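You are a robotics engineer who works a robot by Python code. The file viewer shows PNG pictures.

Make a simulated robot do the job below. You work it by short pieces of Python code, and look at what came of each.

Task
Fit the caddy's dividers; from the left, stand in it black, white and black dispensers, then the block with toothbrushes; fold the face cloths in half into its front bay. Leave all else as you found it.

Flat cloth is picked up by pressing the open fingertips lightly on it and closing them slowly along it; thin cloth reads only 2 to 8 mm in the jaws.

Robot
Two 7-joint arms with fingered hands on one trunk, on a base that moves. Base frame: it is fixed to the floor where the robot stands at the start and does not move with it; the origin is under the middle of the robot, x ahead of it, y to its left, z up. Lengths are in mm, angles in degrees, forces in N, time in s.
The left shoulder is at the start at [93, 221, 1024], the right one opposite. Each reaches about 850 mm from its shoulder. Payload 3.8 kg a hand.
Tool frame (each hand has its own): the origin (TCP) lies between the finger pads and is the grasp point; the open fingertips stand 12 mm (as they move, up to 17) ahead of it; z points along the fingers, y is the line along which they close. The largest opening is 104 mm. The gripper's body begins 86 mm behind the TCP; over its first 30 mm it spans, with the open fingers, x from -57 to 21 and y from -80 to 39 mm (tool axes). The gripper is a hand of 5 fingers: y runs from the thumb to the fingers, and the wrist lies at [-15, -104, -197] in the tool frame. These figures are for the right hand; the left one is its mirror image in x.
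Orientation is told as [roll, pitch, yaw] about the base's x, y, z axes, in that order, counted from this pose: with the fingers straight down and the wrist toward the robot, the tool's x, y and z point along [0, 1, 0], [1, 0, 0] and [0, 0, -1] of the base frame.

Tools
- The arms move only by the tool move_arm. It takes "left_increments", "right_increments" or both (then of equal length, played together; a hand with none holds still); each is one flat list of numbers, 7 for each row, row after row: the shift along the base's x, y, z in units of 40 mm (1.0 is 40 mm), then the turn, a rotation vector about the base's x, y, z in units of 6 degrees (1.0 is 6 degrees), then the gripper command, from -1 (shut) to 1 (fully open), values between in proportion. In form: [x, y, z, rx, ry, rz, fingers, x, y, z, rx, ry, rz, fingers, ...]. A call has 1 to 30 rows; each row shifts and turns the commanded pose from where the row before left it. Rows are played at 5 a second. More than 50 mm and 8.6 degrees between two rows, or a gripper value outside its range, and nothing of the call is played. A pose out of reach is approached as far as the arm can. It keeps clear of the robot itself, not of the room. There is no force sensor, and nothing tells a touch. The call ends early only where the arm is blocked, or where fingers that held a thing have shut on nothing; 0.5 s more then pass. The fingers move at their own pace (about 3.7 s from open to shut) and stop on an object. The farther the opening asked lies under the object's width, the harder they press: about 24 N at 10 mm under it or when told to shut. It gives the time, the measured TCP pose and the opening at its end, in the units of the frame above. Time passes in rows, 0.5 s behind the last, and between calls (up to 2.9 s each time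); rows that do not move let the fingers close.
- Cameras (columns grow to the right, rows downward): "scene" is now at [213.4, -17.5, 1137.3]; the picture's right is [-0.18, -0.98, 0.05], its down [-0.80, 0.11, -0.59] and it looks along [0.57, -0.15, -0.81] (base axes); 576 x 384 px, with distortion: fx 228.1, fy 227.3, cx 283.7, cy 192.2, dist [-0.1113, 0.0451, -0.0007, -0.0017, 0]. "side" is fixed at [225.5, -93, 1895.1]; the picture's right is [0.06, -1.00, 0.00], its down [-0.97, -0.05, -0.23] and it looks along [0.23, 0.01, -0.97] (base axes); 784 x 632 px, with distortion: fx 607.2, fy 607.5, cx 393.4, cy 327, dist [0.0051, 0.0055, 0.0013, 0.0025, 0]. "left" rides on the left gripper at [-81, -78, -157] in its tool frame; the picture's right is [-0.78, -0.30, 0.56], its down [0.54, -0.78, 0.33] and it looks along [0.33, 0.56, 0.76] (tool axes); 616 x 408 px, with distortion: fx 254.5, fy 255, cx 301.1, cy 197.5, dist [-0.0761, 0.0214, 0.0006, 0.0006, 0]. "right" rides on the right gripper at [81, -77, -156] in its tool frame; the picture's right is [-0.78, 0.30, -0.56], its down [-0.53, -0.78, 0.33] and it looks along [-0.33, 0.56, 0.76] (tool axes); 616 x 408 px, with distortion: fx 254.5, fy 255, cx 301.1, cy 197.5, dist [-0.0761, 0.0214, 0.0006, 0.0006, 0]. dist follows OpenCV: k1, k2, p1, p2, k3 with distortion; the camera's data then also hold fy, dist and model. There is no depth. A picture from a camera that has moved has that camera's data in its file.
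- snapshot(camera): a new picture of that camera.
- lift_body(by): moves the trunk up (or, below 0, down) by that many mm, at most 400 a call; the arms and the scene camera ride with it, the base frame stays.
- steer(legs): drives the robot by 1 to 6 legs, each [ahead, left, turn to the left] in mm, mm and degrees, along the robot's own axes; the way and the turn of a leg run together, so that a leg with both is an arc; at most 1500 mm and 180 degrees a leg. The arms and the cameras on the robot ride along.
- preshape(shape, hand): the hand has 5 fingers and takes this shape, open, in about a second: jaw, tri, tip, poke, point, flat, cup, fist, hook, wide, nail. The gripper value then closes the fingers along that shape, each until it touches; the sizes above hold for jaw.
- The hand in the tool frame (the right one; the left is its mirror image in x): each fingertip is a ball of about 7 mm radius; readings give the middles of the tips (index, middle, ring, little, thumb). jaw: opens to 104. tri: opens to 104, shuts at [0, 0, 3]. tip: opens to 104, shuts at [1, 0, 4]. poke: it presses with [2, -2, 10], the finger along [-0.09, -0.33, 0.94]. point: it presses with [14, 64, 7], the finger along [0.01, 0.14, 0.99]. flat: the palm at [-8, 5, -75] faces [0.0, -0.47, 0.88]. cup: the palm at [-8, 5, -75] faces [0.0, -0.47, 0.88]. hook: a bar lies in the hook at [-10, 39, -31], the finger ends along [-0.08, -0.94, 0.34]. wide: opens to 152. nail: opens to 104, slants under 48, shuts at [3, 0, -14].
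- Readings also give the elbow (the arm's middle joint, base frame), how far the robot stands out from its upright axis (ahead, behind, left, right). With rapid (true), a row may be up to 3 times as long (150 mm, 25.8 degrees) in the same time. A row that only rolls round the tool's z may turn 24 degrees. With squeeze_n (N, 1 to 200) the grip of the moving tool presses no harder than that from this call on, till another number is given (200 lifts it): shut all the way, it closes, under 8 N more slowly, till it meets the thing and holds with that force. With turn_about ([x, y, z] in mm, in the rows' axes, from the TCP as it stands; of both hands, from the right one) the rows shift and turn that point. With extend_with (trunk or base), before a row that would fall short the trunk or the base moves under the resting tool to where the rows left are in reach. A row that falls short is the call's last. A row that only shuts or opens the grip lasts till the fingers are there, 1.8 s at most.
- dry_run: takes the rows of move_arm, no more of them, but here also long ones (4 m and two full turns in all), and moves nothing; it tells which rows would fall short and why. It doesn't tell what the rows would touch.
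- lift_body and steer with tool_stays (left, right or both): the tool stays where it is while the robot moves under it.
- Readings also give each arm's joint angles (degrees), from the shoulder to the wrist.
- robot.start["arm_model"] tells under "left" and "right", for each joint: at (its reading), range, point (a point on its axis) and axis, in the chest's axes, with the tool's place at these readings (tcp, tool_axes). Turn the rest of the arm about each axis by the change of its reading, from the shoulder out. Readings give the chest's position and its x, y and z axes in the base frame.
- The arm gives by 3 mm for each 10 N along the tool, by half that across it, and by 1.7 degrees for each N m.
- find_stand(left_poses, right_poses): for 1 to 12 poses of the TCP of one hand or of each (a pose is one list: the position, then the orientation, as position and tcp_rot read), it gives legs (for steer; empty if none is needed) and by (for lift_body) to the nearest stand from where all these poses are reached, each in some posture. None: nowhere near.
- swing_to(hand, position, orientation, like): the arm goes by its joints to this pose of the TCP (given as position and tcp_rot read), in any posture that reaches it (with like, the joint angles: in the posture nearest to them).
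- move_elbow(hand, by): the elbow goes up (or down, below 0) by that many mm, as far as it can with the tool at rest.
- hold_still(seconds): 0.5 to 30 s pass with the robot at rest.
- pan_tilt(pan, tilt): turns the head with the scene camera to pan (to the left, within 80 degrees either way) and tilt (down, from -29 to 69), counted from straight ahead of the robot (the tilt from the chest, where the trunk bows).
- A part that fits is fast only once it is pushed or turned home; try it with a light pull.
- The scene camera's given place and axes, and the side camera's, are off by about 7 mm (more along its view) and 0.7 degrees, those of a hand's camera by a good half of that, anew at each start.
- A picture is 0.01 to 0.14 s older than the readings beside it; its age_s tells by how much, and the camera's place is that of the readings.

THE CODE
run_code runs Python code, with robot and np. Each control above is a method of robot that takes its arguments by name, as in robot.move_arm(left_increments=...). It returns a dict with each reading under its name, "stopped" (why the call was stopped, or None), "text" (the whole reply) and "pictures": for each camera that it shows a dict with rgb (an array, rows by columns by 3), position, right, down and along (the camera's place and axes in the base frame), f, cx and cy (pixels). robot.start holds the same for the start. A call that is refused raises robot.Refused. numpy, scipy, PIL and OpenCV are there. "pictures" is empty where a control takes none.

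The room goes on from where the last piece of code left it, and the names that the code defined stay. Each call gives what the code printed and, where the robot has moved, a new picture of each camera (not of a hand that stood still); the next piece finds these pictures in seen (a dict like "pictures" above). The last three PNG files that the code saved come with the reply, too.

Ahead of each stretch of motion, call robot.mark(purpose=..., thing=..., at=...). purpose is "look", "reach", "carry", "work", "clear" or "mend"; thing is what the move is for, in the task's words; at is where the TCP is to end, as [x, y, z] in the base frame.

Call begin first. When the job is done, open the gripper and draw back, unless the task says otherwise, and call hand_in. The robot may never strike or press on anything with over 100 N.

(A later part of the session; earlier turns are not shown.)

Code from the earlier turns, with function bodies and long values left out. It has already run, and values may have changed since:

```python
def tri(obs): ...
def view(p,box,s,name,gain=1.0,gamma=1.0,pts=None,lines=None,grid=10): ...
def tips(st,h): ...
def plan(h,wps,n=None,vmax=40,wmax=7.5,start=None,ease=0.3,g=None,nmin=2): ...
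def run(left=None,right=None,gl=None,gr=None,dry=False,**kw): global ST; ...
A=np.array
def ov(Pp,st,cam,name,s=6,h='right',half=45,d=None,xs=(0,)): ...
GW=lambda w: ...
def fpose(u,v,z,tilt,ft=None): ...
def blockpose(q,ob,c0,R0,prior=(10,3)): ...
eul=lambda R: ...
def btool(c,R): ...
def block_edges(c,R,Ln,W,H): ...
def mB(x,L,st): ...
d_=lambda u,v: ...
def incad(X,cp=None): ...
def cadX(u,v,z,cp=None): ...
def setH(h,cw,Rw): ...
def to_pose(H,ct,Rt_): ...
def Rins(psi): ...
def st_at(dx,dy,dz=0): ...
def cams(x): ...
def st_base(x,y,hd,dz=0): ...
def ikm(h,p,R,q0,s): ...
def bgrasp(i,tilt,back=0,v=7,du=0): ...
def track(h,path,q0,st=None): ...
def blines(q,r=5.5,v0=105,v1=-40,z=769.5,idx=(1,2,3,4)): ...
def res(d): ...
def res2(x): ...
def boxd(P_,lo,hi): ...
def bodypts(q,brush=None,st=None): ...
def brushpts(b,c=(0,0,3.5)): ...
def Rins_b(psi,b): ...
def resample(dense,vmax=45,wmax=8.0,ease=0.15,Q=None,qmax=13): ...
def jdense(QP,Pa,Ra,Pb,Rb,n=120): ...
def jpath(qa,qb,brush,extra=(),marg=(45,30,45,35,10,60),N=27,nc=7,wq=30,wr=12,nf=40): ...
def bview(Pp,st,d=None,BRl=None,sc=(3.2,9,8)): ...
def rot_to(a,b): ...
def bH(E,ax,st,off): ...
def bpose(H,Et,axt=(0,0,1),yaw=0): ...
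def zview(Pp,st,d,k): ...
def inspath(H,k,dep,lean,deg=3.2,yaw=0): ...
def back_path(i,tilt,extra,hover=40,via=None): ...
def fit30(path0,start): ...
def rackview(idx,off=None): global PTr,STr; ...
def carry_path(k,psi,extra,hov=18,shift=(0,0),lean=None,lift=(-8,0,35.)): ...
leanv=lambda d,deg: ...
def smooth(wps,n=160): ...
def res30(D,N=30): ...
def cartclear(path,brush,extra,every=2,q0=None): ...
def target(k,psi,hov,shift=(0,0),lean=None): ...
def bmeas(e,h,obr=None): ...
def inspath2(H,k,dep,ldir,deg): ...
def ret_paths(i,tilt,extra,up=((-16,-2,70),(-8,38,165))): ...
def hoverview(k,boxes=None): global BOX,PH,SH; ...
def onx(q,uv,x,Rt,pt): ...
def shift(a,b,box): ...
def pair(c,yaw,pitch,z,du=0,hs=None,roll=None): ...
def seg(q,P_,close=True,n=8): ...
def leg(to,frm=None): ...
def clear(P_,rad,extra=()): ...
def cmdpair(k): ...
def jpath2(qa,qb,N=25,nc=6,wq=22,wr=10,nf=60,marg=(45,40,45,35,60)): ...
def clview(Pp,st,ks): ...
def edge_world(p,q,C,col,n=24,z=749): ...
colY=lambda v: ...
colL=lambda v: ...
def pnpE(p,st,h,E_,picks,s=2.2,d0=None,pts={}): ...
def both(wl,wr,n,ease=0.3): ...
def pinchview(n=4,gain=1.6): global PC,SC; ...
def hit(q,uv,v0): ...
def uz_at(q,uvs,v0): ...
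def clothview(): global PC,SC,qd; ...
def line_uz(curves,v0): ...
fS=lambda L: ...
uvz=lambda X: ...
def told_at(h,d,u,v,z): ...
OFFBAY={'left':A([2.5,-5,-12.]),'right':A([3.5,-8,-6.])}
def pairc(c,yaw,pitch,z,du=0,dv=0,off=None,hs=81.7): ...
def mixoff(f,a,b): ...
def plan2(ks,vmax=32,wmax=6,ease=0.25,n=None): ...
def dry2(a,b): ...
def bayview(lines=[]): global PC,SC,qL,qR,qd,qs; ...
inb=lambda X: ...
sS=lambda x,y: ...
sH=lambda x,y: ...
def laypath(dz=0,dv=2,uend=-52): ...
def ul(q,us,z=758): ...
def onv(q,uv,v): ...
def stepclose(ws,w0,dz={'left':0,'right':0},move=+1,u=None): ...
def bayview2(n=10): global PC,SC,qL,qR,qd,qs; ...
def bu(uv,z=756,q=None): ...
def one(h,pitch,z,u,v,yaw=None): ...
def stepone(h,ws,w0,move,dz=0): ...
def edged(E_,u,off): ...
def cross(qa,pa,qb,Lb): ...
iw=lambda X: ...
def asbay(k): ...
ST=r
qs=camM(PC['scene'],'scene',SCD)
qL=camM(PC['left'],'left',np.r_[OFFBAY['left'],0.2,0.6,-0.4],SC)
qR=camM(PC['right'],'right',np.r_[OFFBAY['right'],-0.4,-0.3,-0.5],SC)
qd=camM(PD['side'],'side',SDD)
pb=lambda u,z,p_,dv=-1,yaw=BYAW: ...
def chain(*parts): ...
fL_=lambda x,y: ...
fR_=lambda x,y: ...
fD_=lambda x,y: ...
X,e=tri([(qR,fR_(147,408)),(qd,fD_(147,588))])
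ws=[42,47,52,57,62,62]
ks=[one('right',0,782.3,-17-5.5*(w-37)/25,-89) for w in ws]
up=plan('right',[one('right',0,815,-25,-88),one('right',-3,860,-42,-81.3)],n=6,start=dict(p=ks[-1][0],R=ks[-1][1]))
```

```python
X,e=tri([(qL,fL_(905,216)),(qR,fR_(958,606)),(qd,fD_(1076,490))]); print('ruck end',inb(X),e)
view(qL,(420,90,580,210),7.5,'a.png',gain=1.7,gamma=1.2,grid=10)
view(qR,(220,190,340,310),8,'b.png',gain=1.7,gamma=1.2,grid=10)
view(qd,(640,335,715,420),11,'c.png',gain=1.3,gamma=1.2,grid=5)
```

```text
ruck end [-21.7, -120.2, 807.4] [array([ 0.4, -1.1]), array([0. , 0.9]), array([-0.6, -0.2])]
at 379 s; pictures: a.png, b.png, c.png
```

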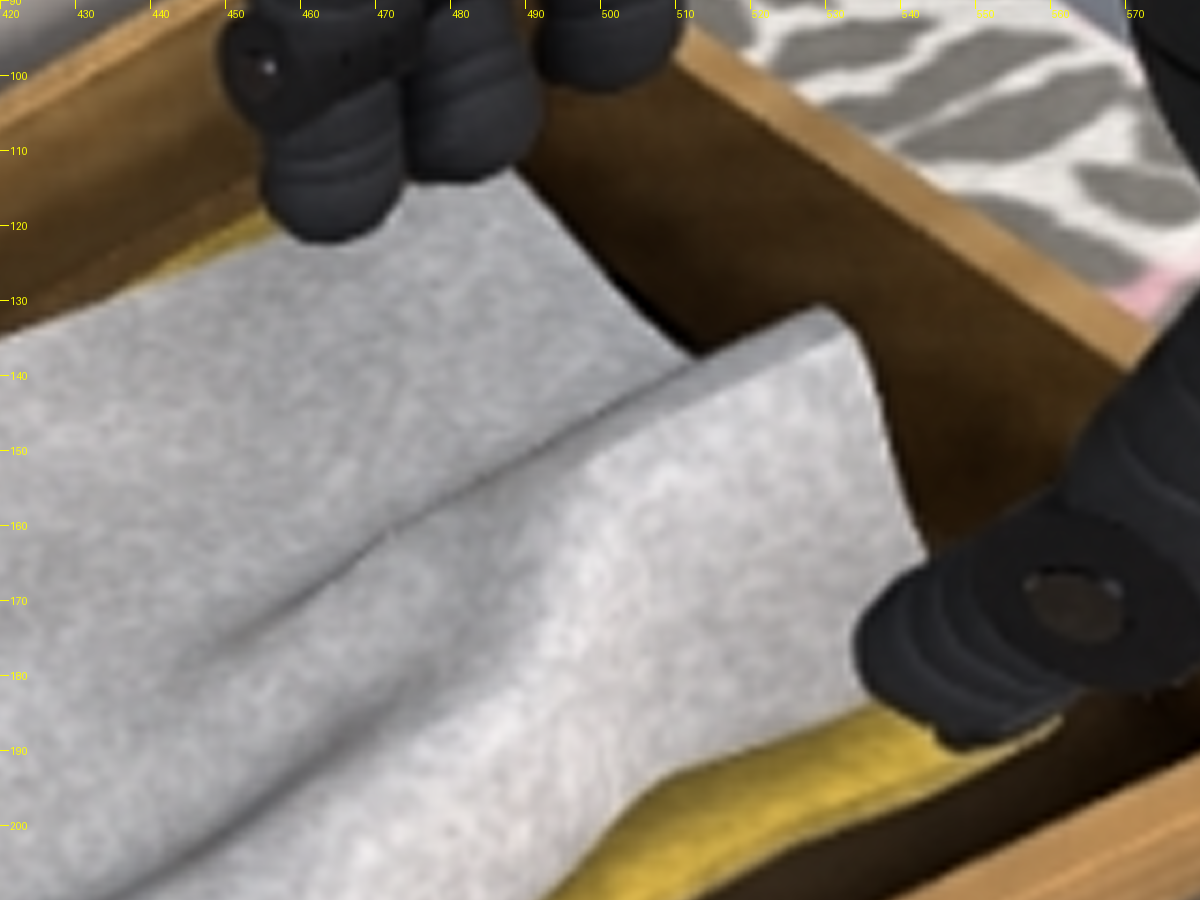

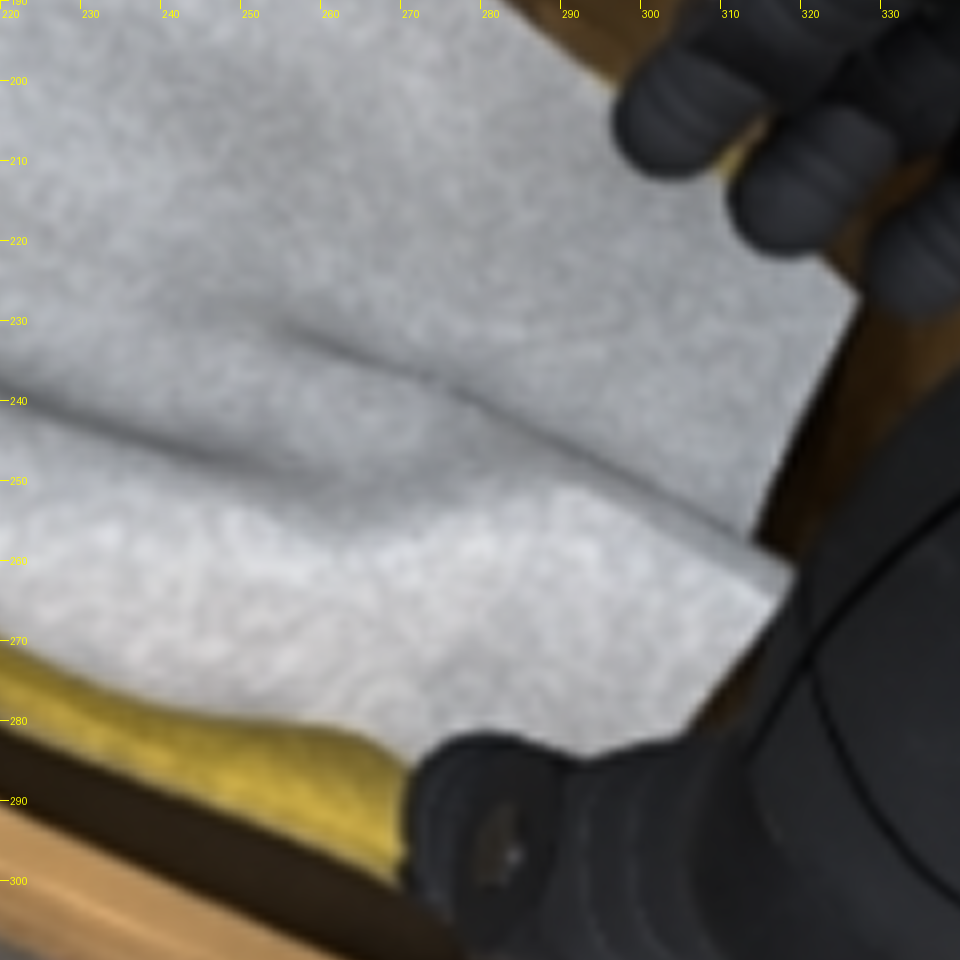

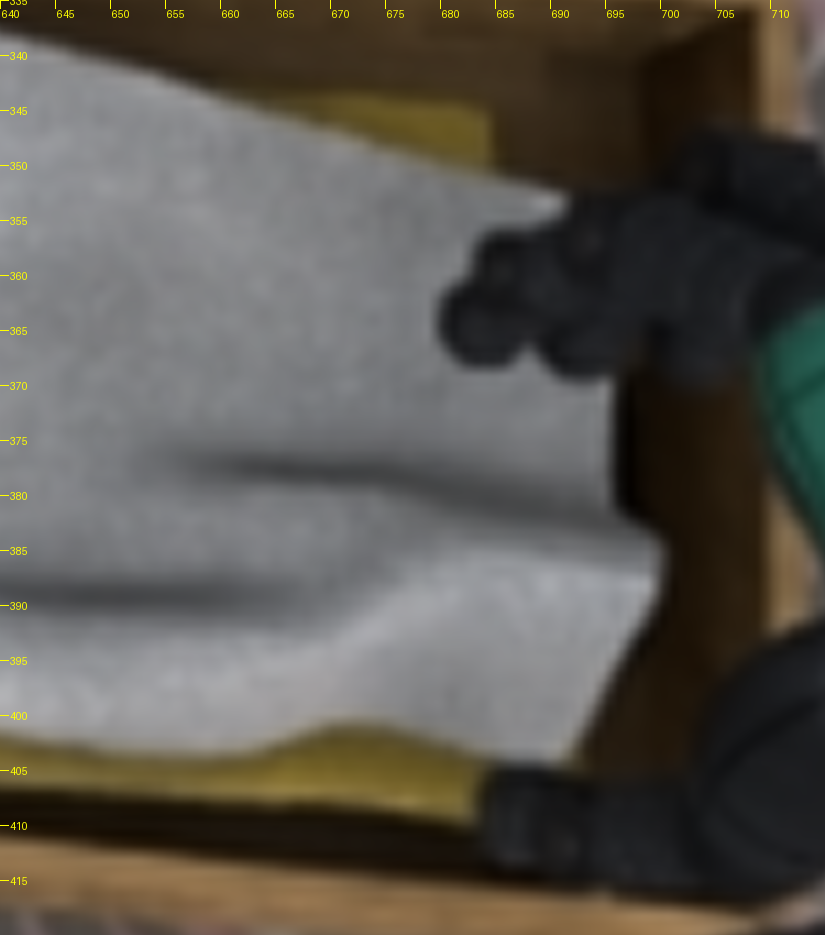

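```python
ks=[one('right',-1,815,-19,-89),one('right',0,793,-18,-89.5)]
robot.mark(purpose='mend',thing='white face cloth',at=[float(x) for x in ks[-1][0]])
pa=plan('right',ks,n=7,ease=0.4)
ws=[54,48,43,38,34,31,30]+[25,20,15,10,5,0,0]
run(right=pa+[pa[-1]]*7,gr=[GW(w) for w in ws])
print([inb(t+OFFBAY['right']) for t in tips(ST,'right')])
bayview2(5)
view(qL,(420,90,580,210),7.5,'a.png',gain=1.7,gamma=1.2,grid=10)
```

```text
t 383.1 stopped None base [-161.8, -396.6, -4.0] chest [-111.9, -399.0, 1036.4]
right [408.3, -592.8, 799.2] [9.5, -0.6, -1.7] w 10.9 err [0.3 0.5 0.2] q [94.0, 59.6, -81.1, 113.7, 56.3, -61.6, 61.5] elb [66.1, -869.0, 991.0]
[[-5.0, -83.0, 790.8], [-6.1, -99.2, 788.8], [-8.0, -115.3, 788.5], [-6.5, -131.5, 798.5], [-21.6, -88.2, 793.2]]
at 383 s; pictures: scene, right, side, c.png, b.png, a.png
```

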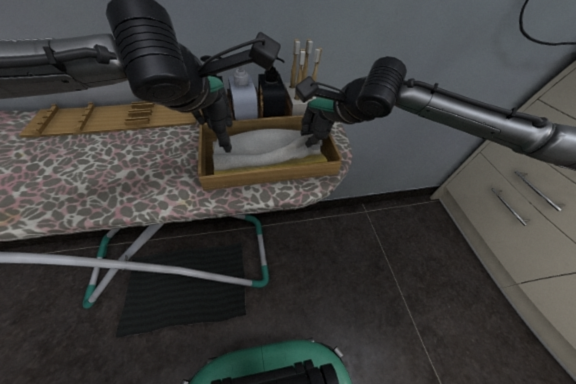

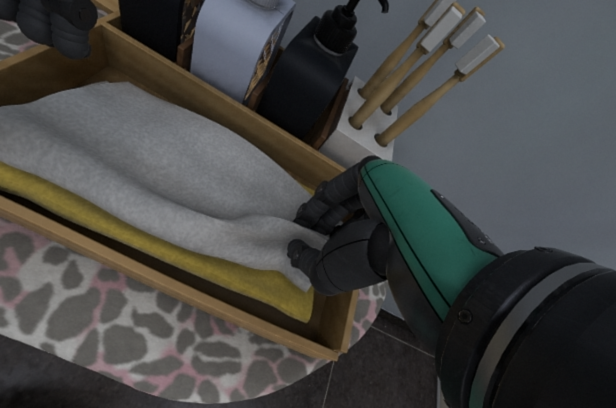

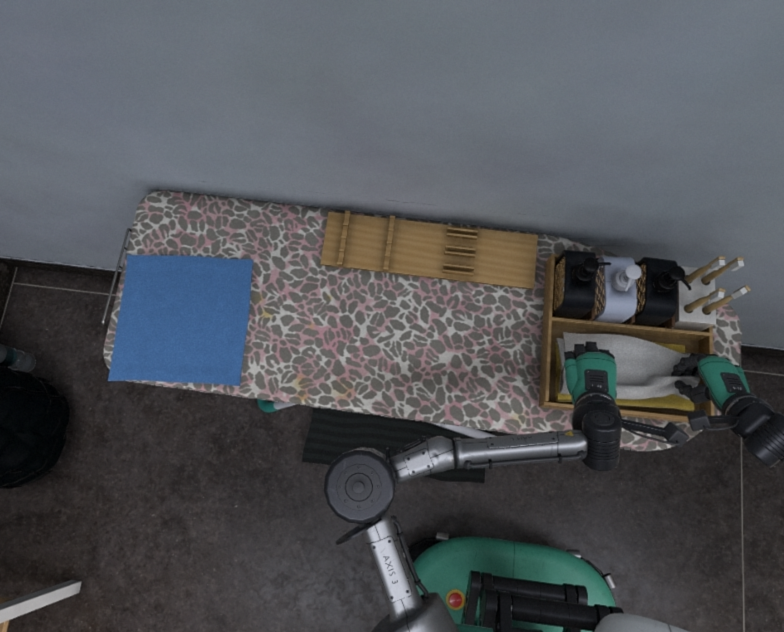

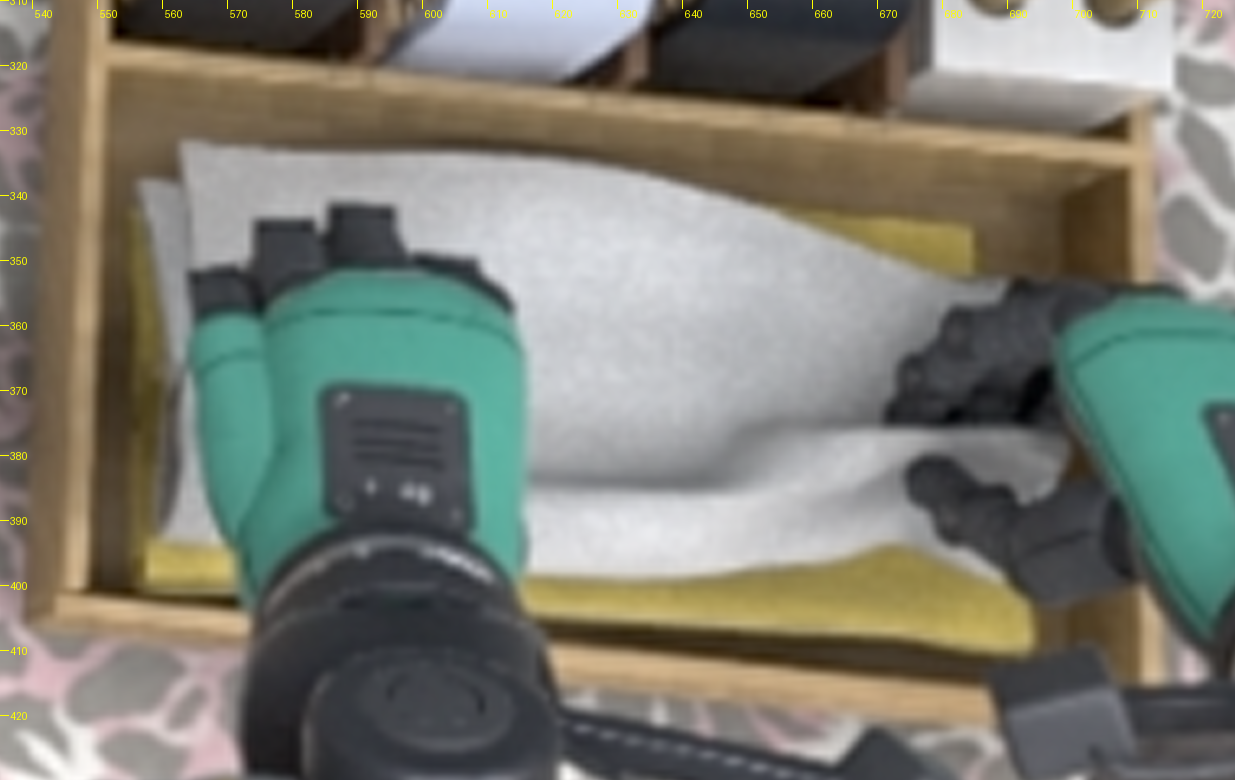

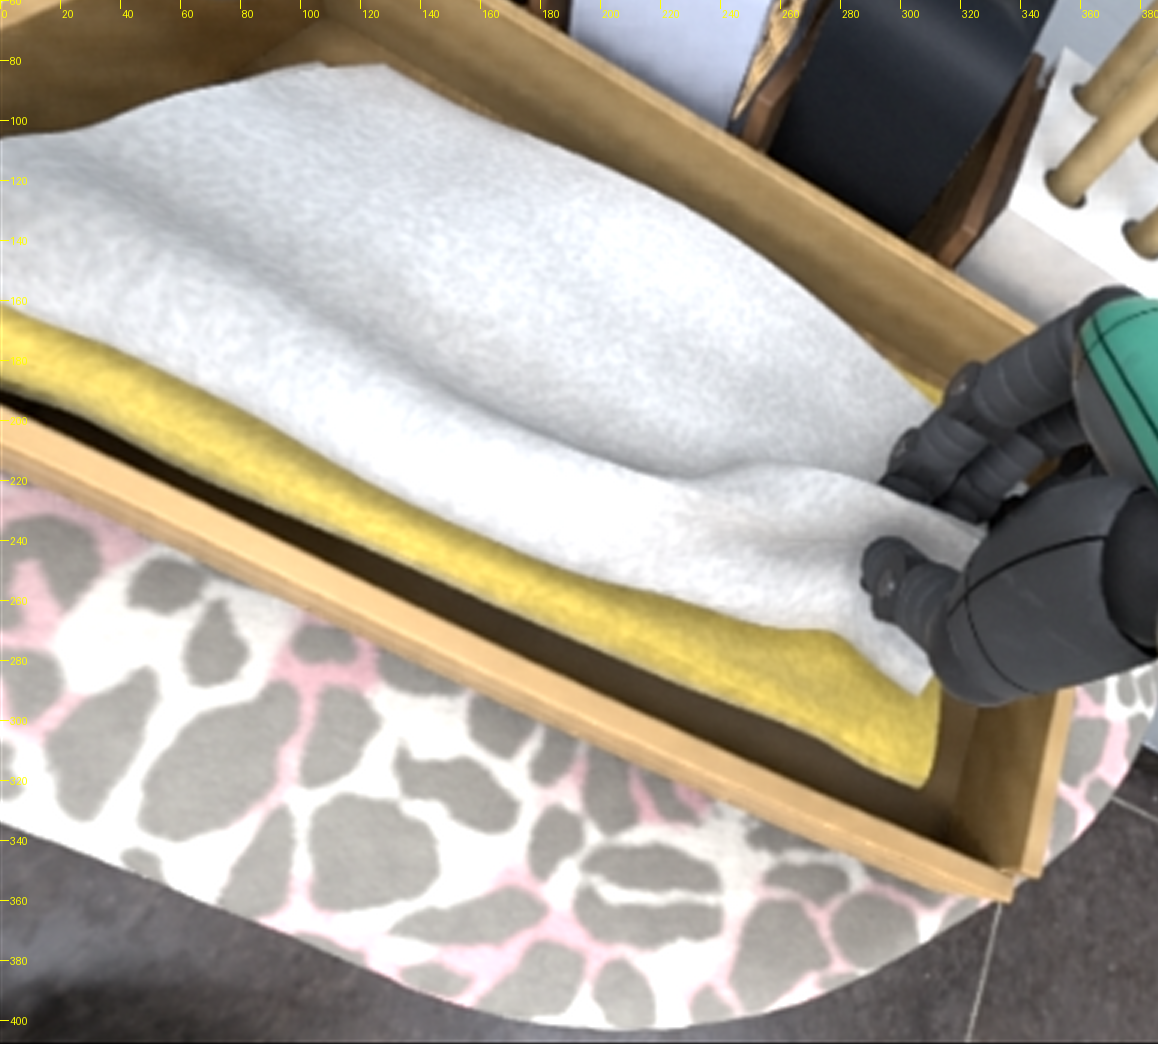

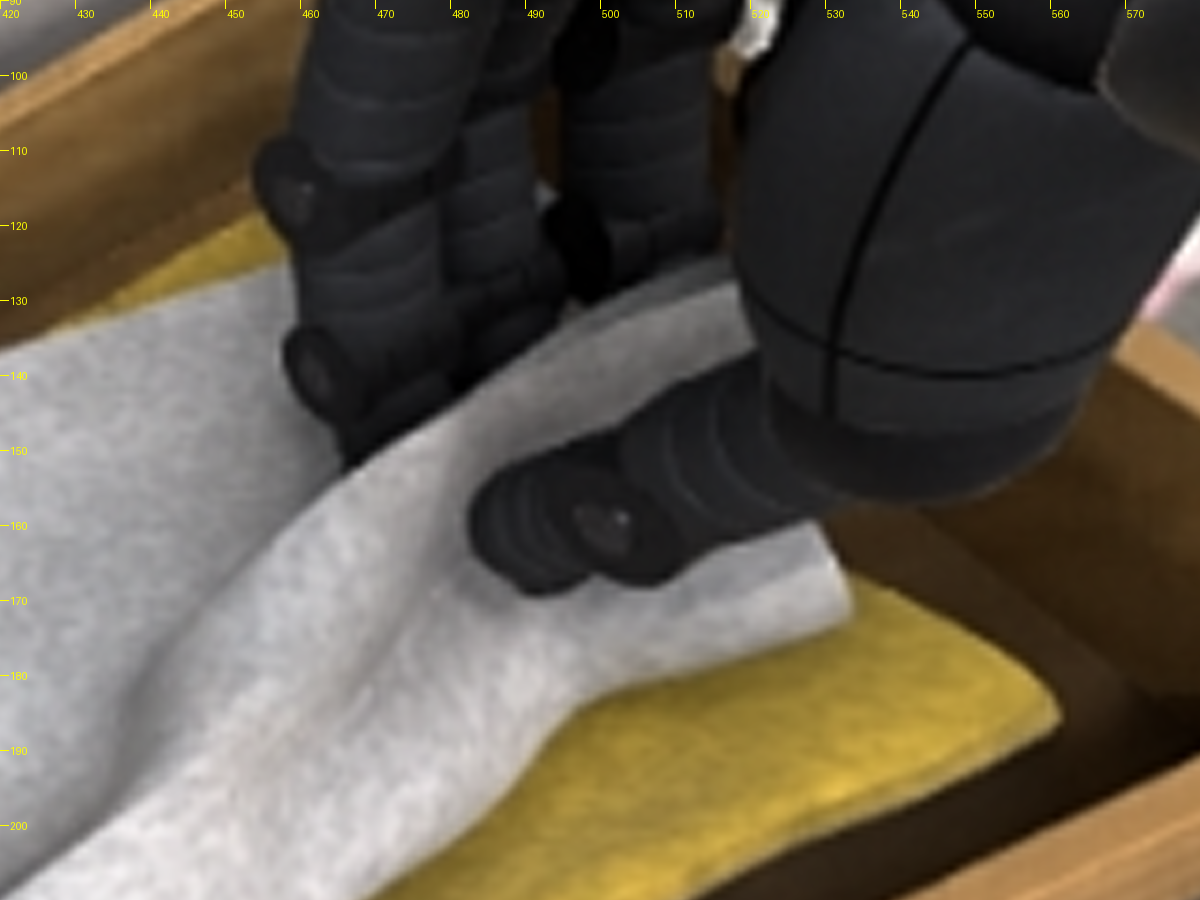

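```python
ks=[one('right',1,792,-3,-89.5),one('right',2,788,2,-89.5),one('right',2,782,2,-89.5)]
robot.mark(purpose='mend',thing='white face cloth',at=[float(x) for x in ks[-1][0]])
run(right=plan('right',ks,n=8,ease=0.3))
print([inb(t+OFFBAY['right']) for t in tips(ST,'right')])
bayview2(5)
view(qL,(400,80,580,210),6.7,'a.png',gain=1.7,gamma=1.2,grid=10)
```

```text
t 385.2 stopped None base [-161.8, -396.6, -4.0] chest [-112.5, -398.7, 1036.5]
right [428.7, -593.2, 791.0] [9.1, 1.2, -1.6] w 6.2 err [0.7 0.9 3. ] q [93.9, 55.5, -80.9, 107.0, 58.6, -61.7, 57.9] elb [83.0, -857.2, 986.9]
[[16.4, -80.6, 781.9], [13.6, -100.0, 779.5], [8.7, -115.2, 780.0], [10.9, -132.0, 789.6], [-1.4, -86.1, 784.6]]
at 385 s; pictures: scene, right, side, c.png, b.png, a.png
```

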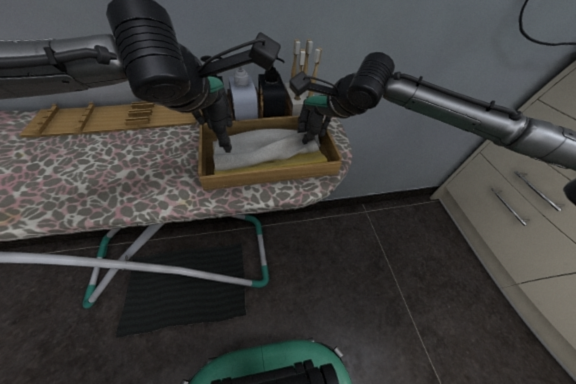

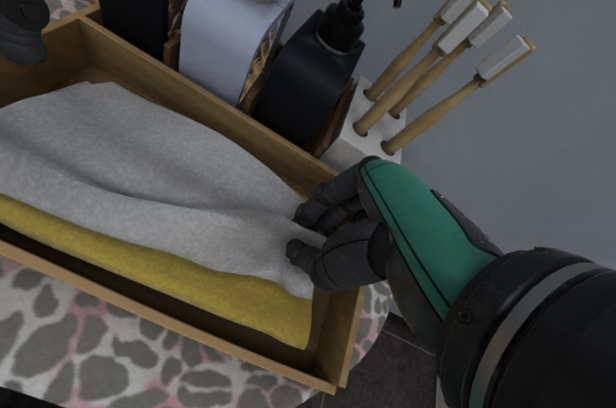

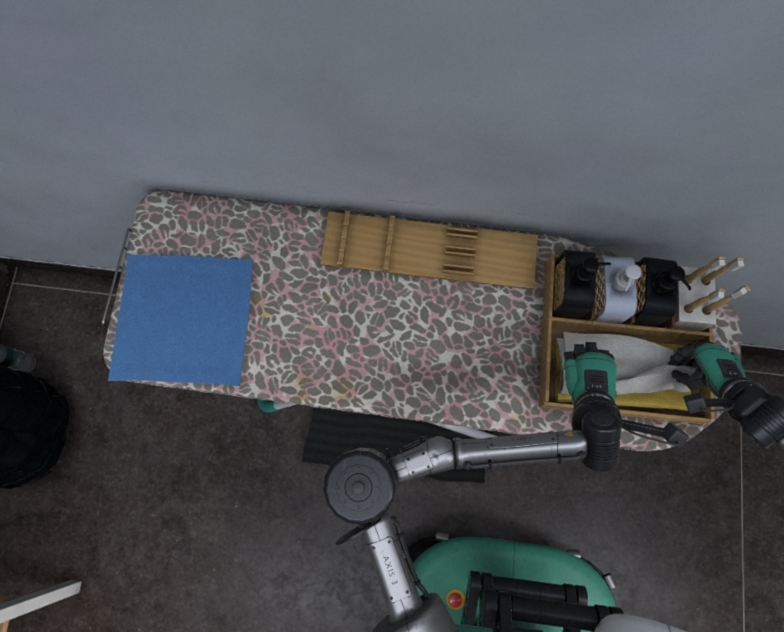

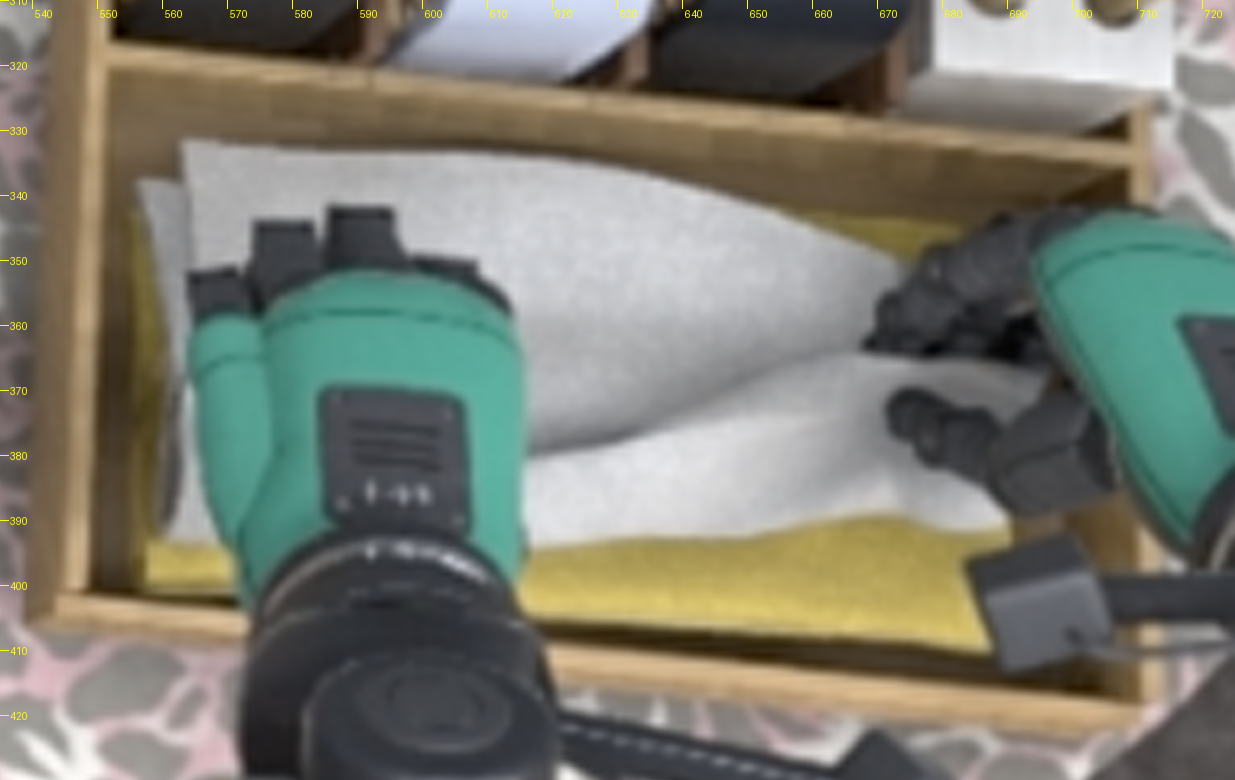

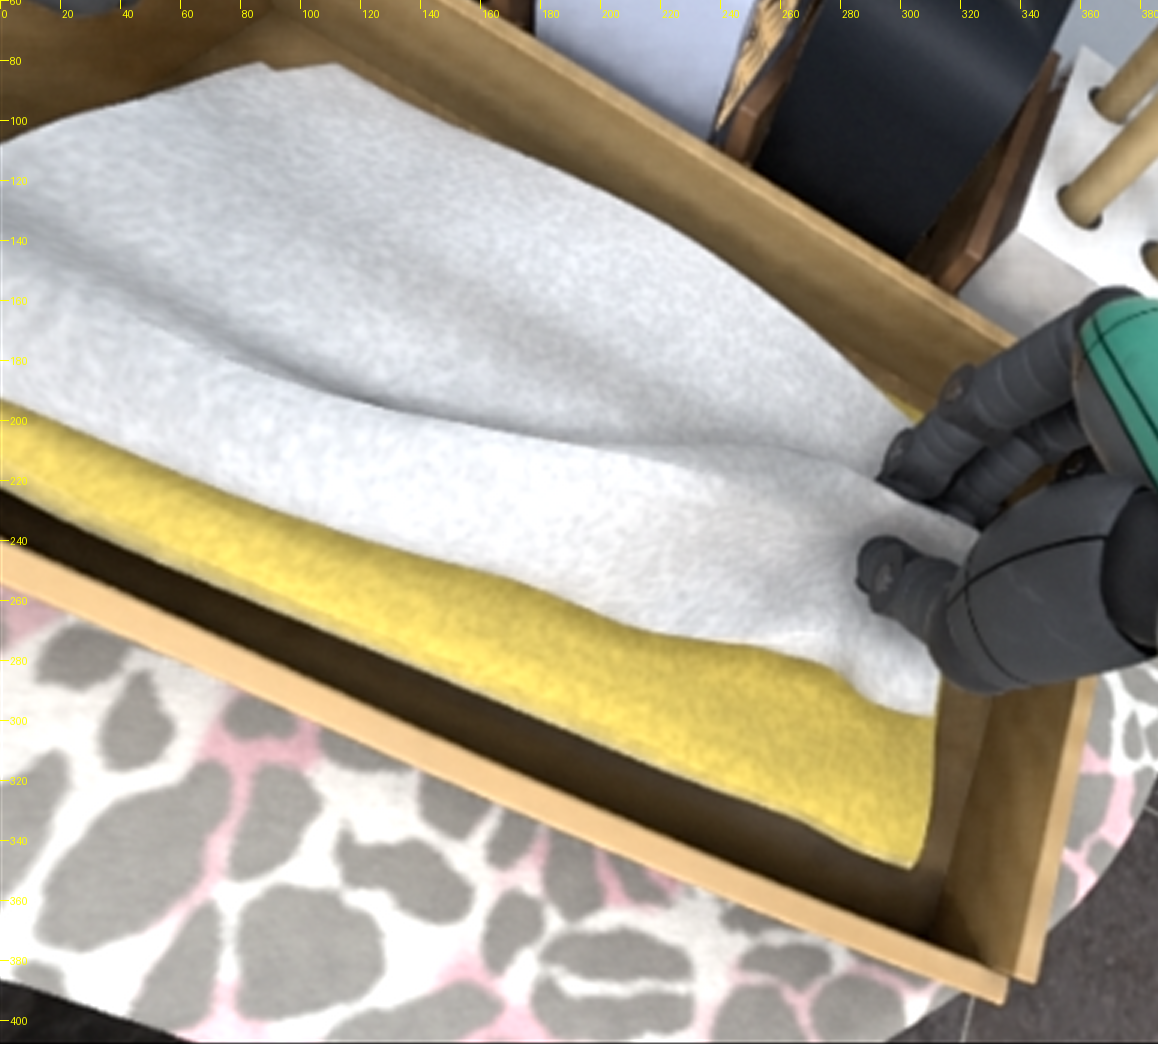

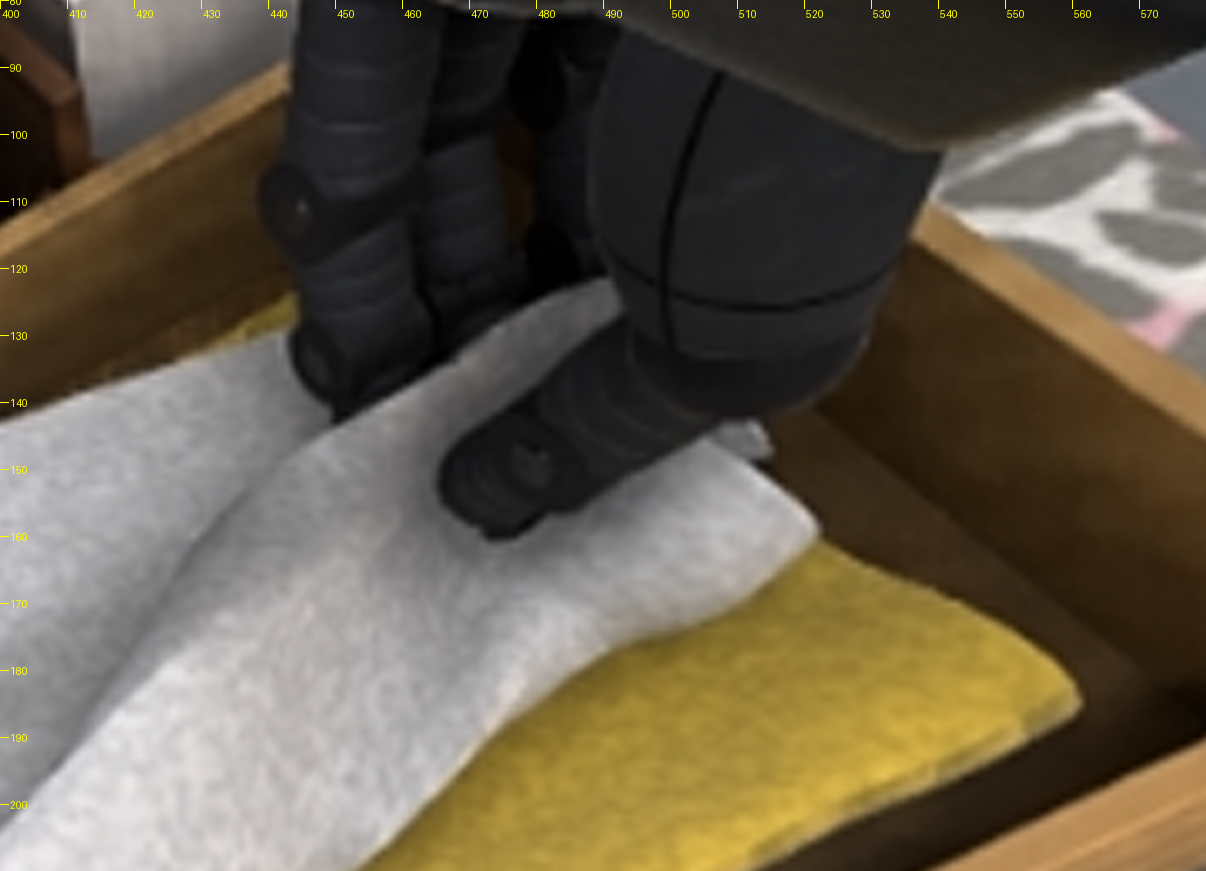

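```python
ws=[12,16,20,24,28,32,32]
ks=[one('right',1.5,782,2+1.0*(w-6)/26,-89.5) for w in ws]
robot.mark(purpose='mend',thing='white face cloth',at=[float(x) for x in ks[-1][0]])
run(right=ks,gr=[GW(w) for w in ws])
print([inb(t+OFFBAY['right']) for t in tips(ST,'right')])
bayview2(5)
view(qL,(400,80,580,210),6.7,'a.png',gain=1.7,gamma=1.2,grid=10)
```

```text
t 387.5 stopped None base [-161.7, -396.6, -4.0] chest [-111.8, -398.8, 1036.4]
right [430.3, -593.7, 789.2] [9.3, 1.1, -1.5] w 29.5 err [1.3 0.5 1.2] q [93.6, 55.6, -80.9, 106.8, 58.6, -61.2, 57.7] elb [83.0, -858.0, 985.9]
[[19.1, -82.6, 781.6], [24.9, -98.9, 778.9], [24.2, -116.0, 778.4], [28.1, -132.5, 788.7], [-3.5, -87.8, 786.0]]
at 388 s; pictures: scene, right, side, c.png, b.png, a.png
```

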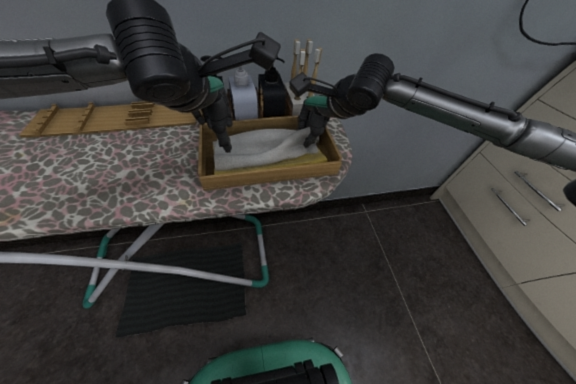

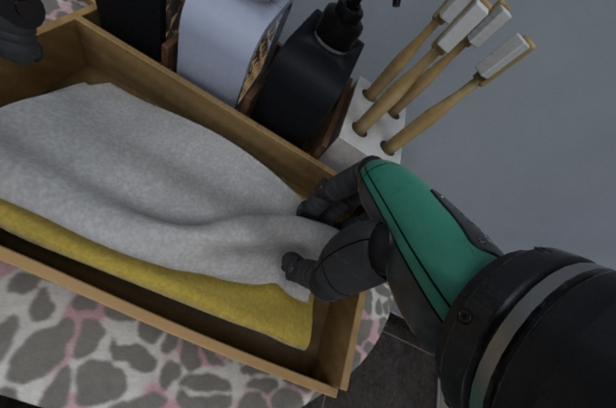

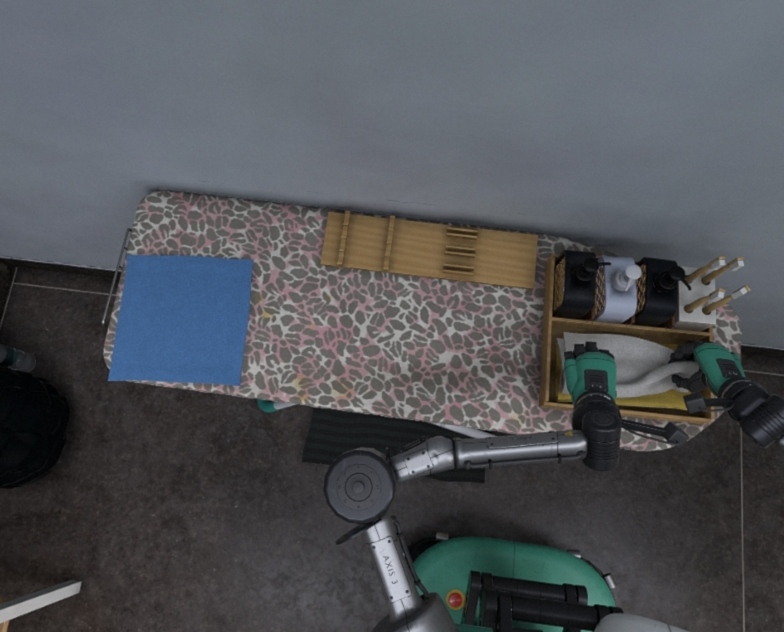

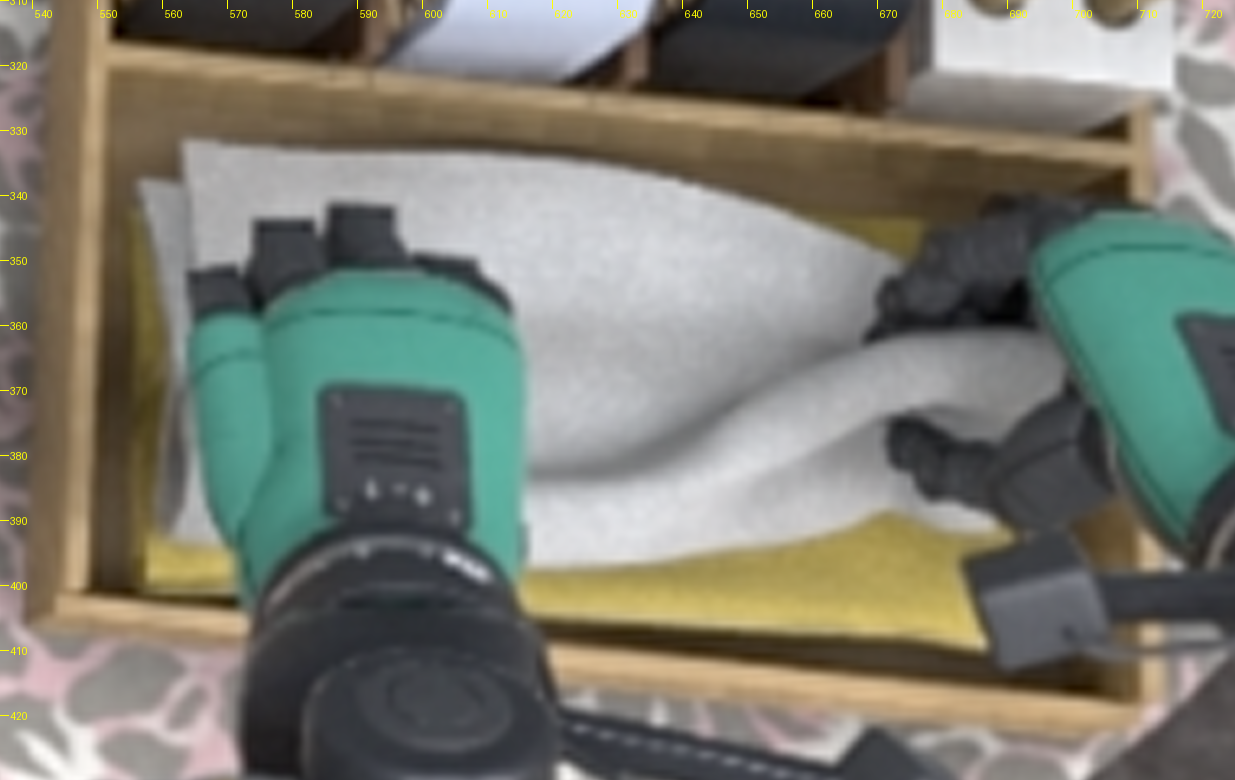

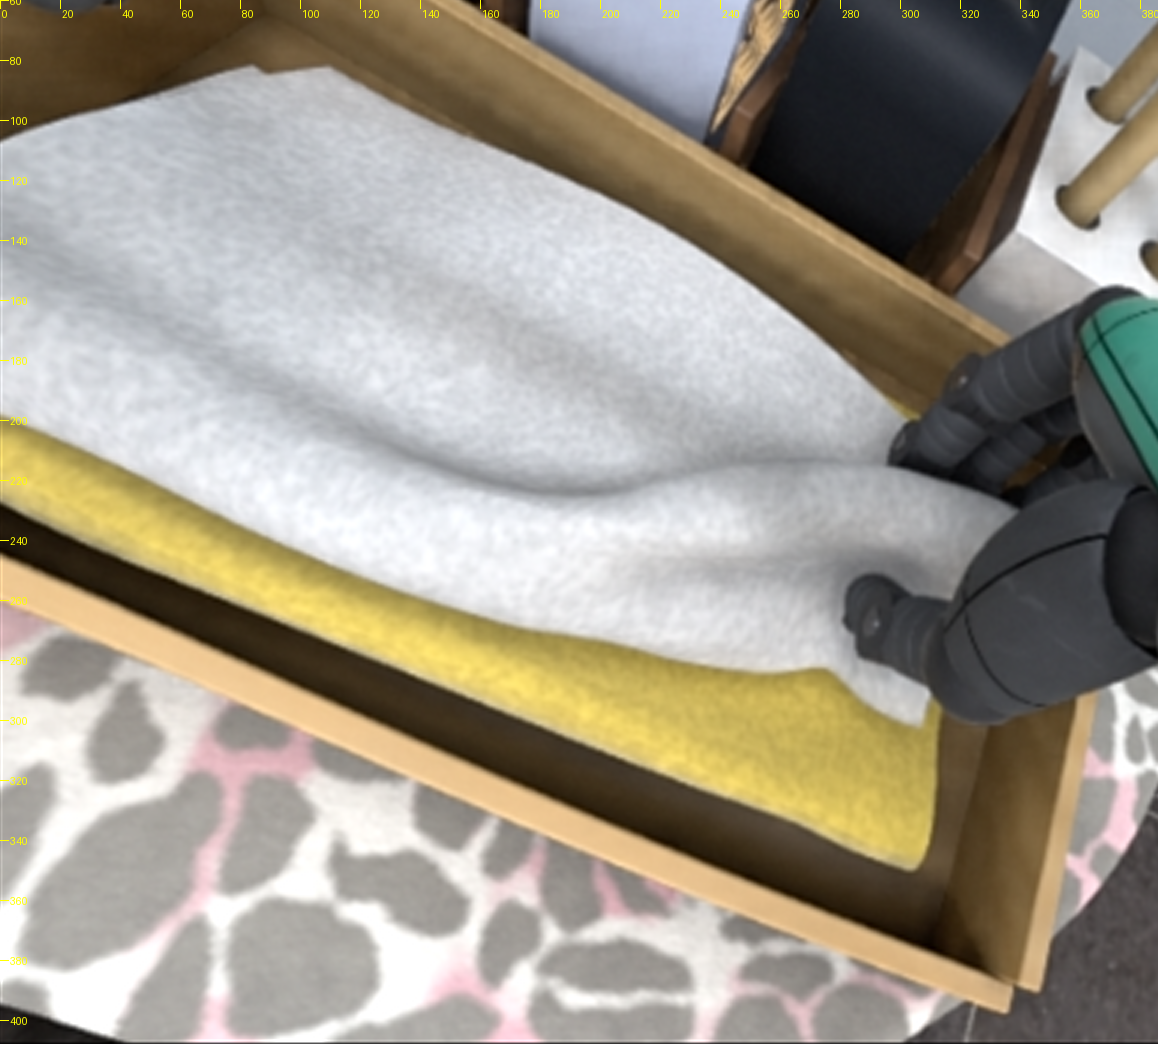

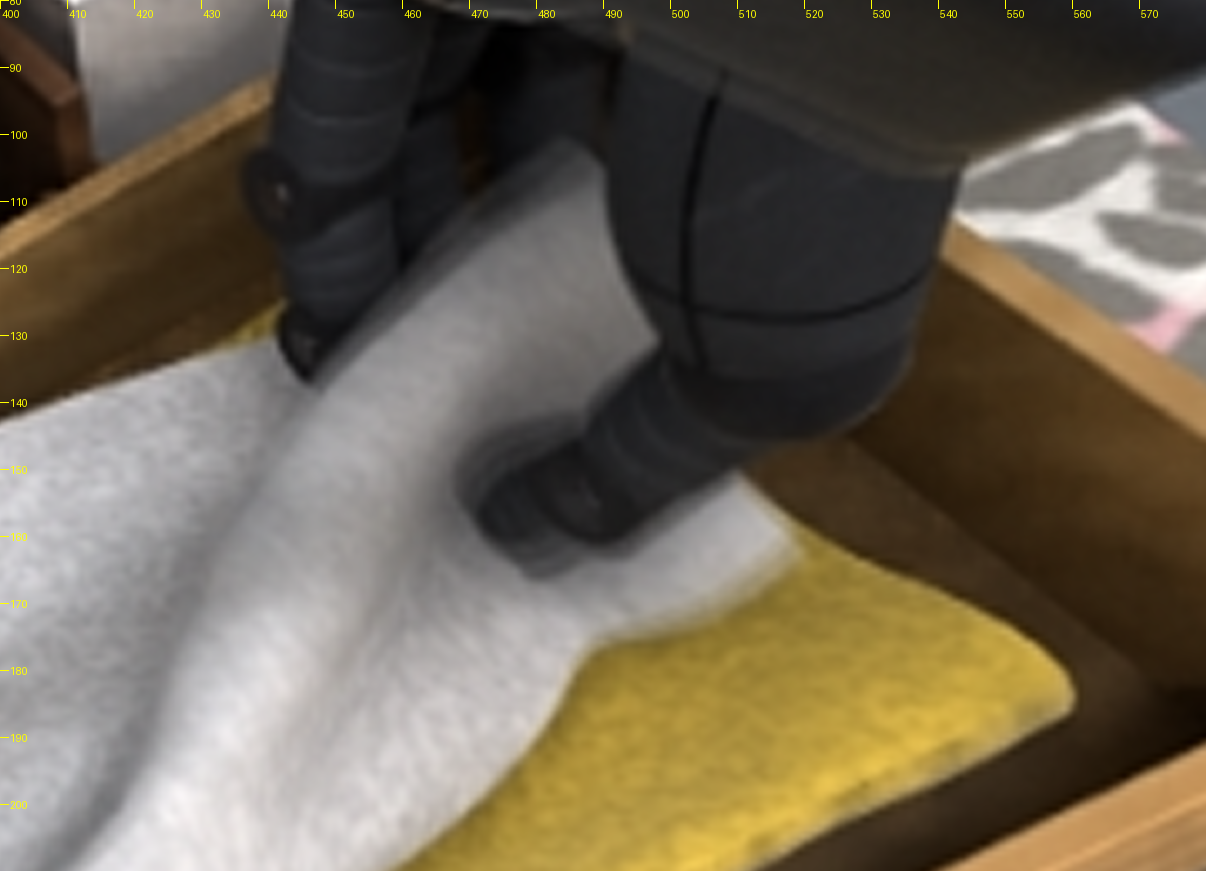

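```python
r=robot.snapshot(camera='right'); print([k for k in r.keys()])
if 'right_fingertips' in r: print(r['right_width'],[inb(t+OFFBAY['right']) for t in tips(r,'right')])
bayview2(6)
view(qL,(400,80,580,210),6.7,'a.png',gain=1.7,gamma=1.2,grid=10)
```

```text
['stopped', 'text', 'taken', 'pictures']
at 388 s; pictures: c.png, b.png, a.png
```

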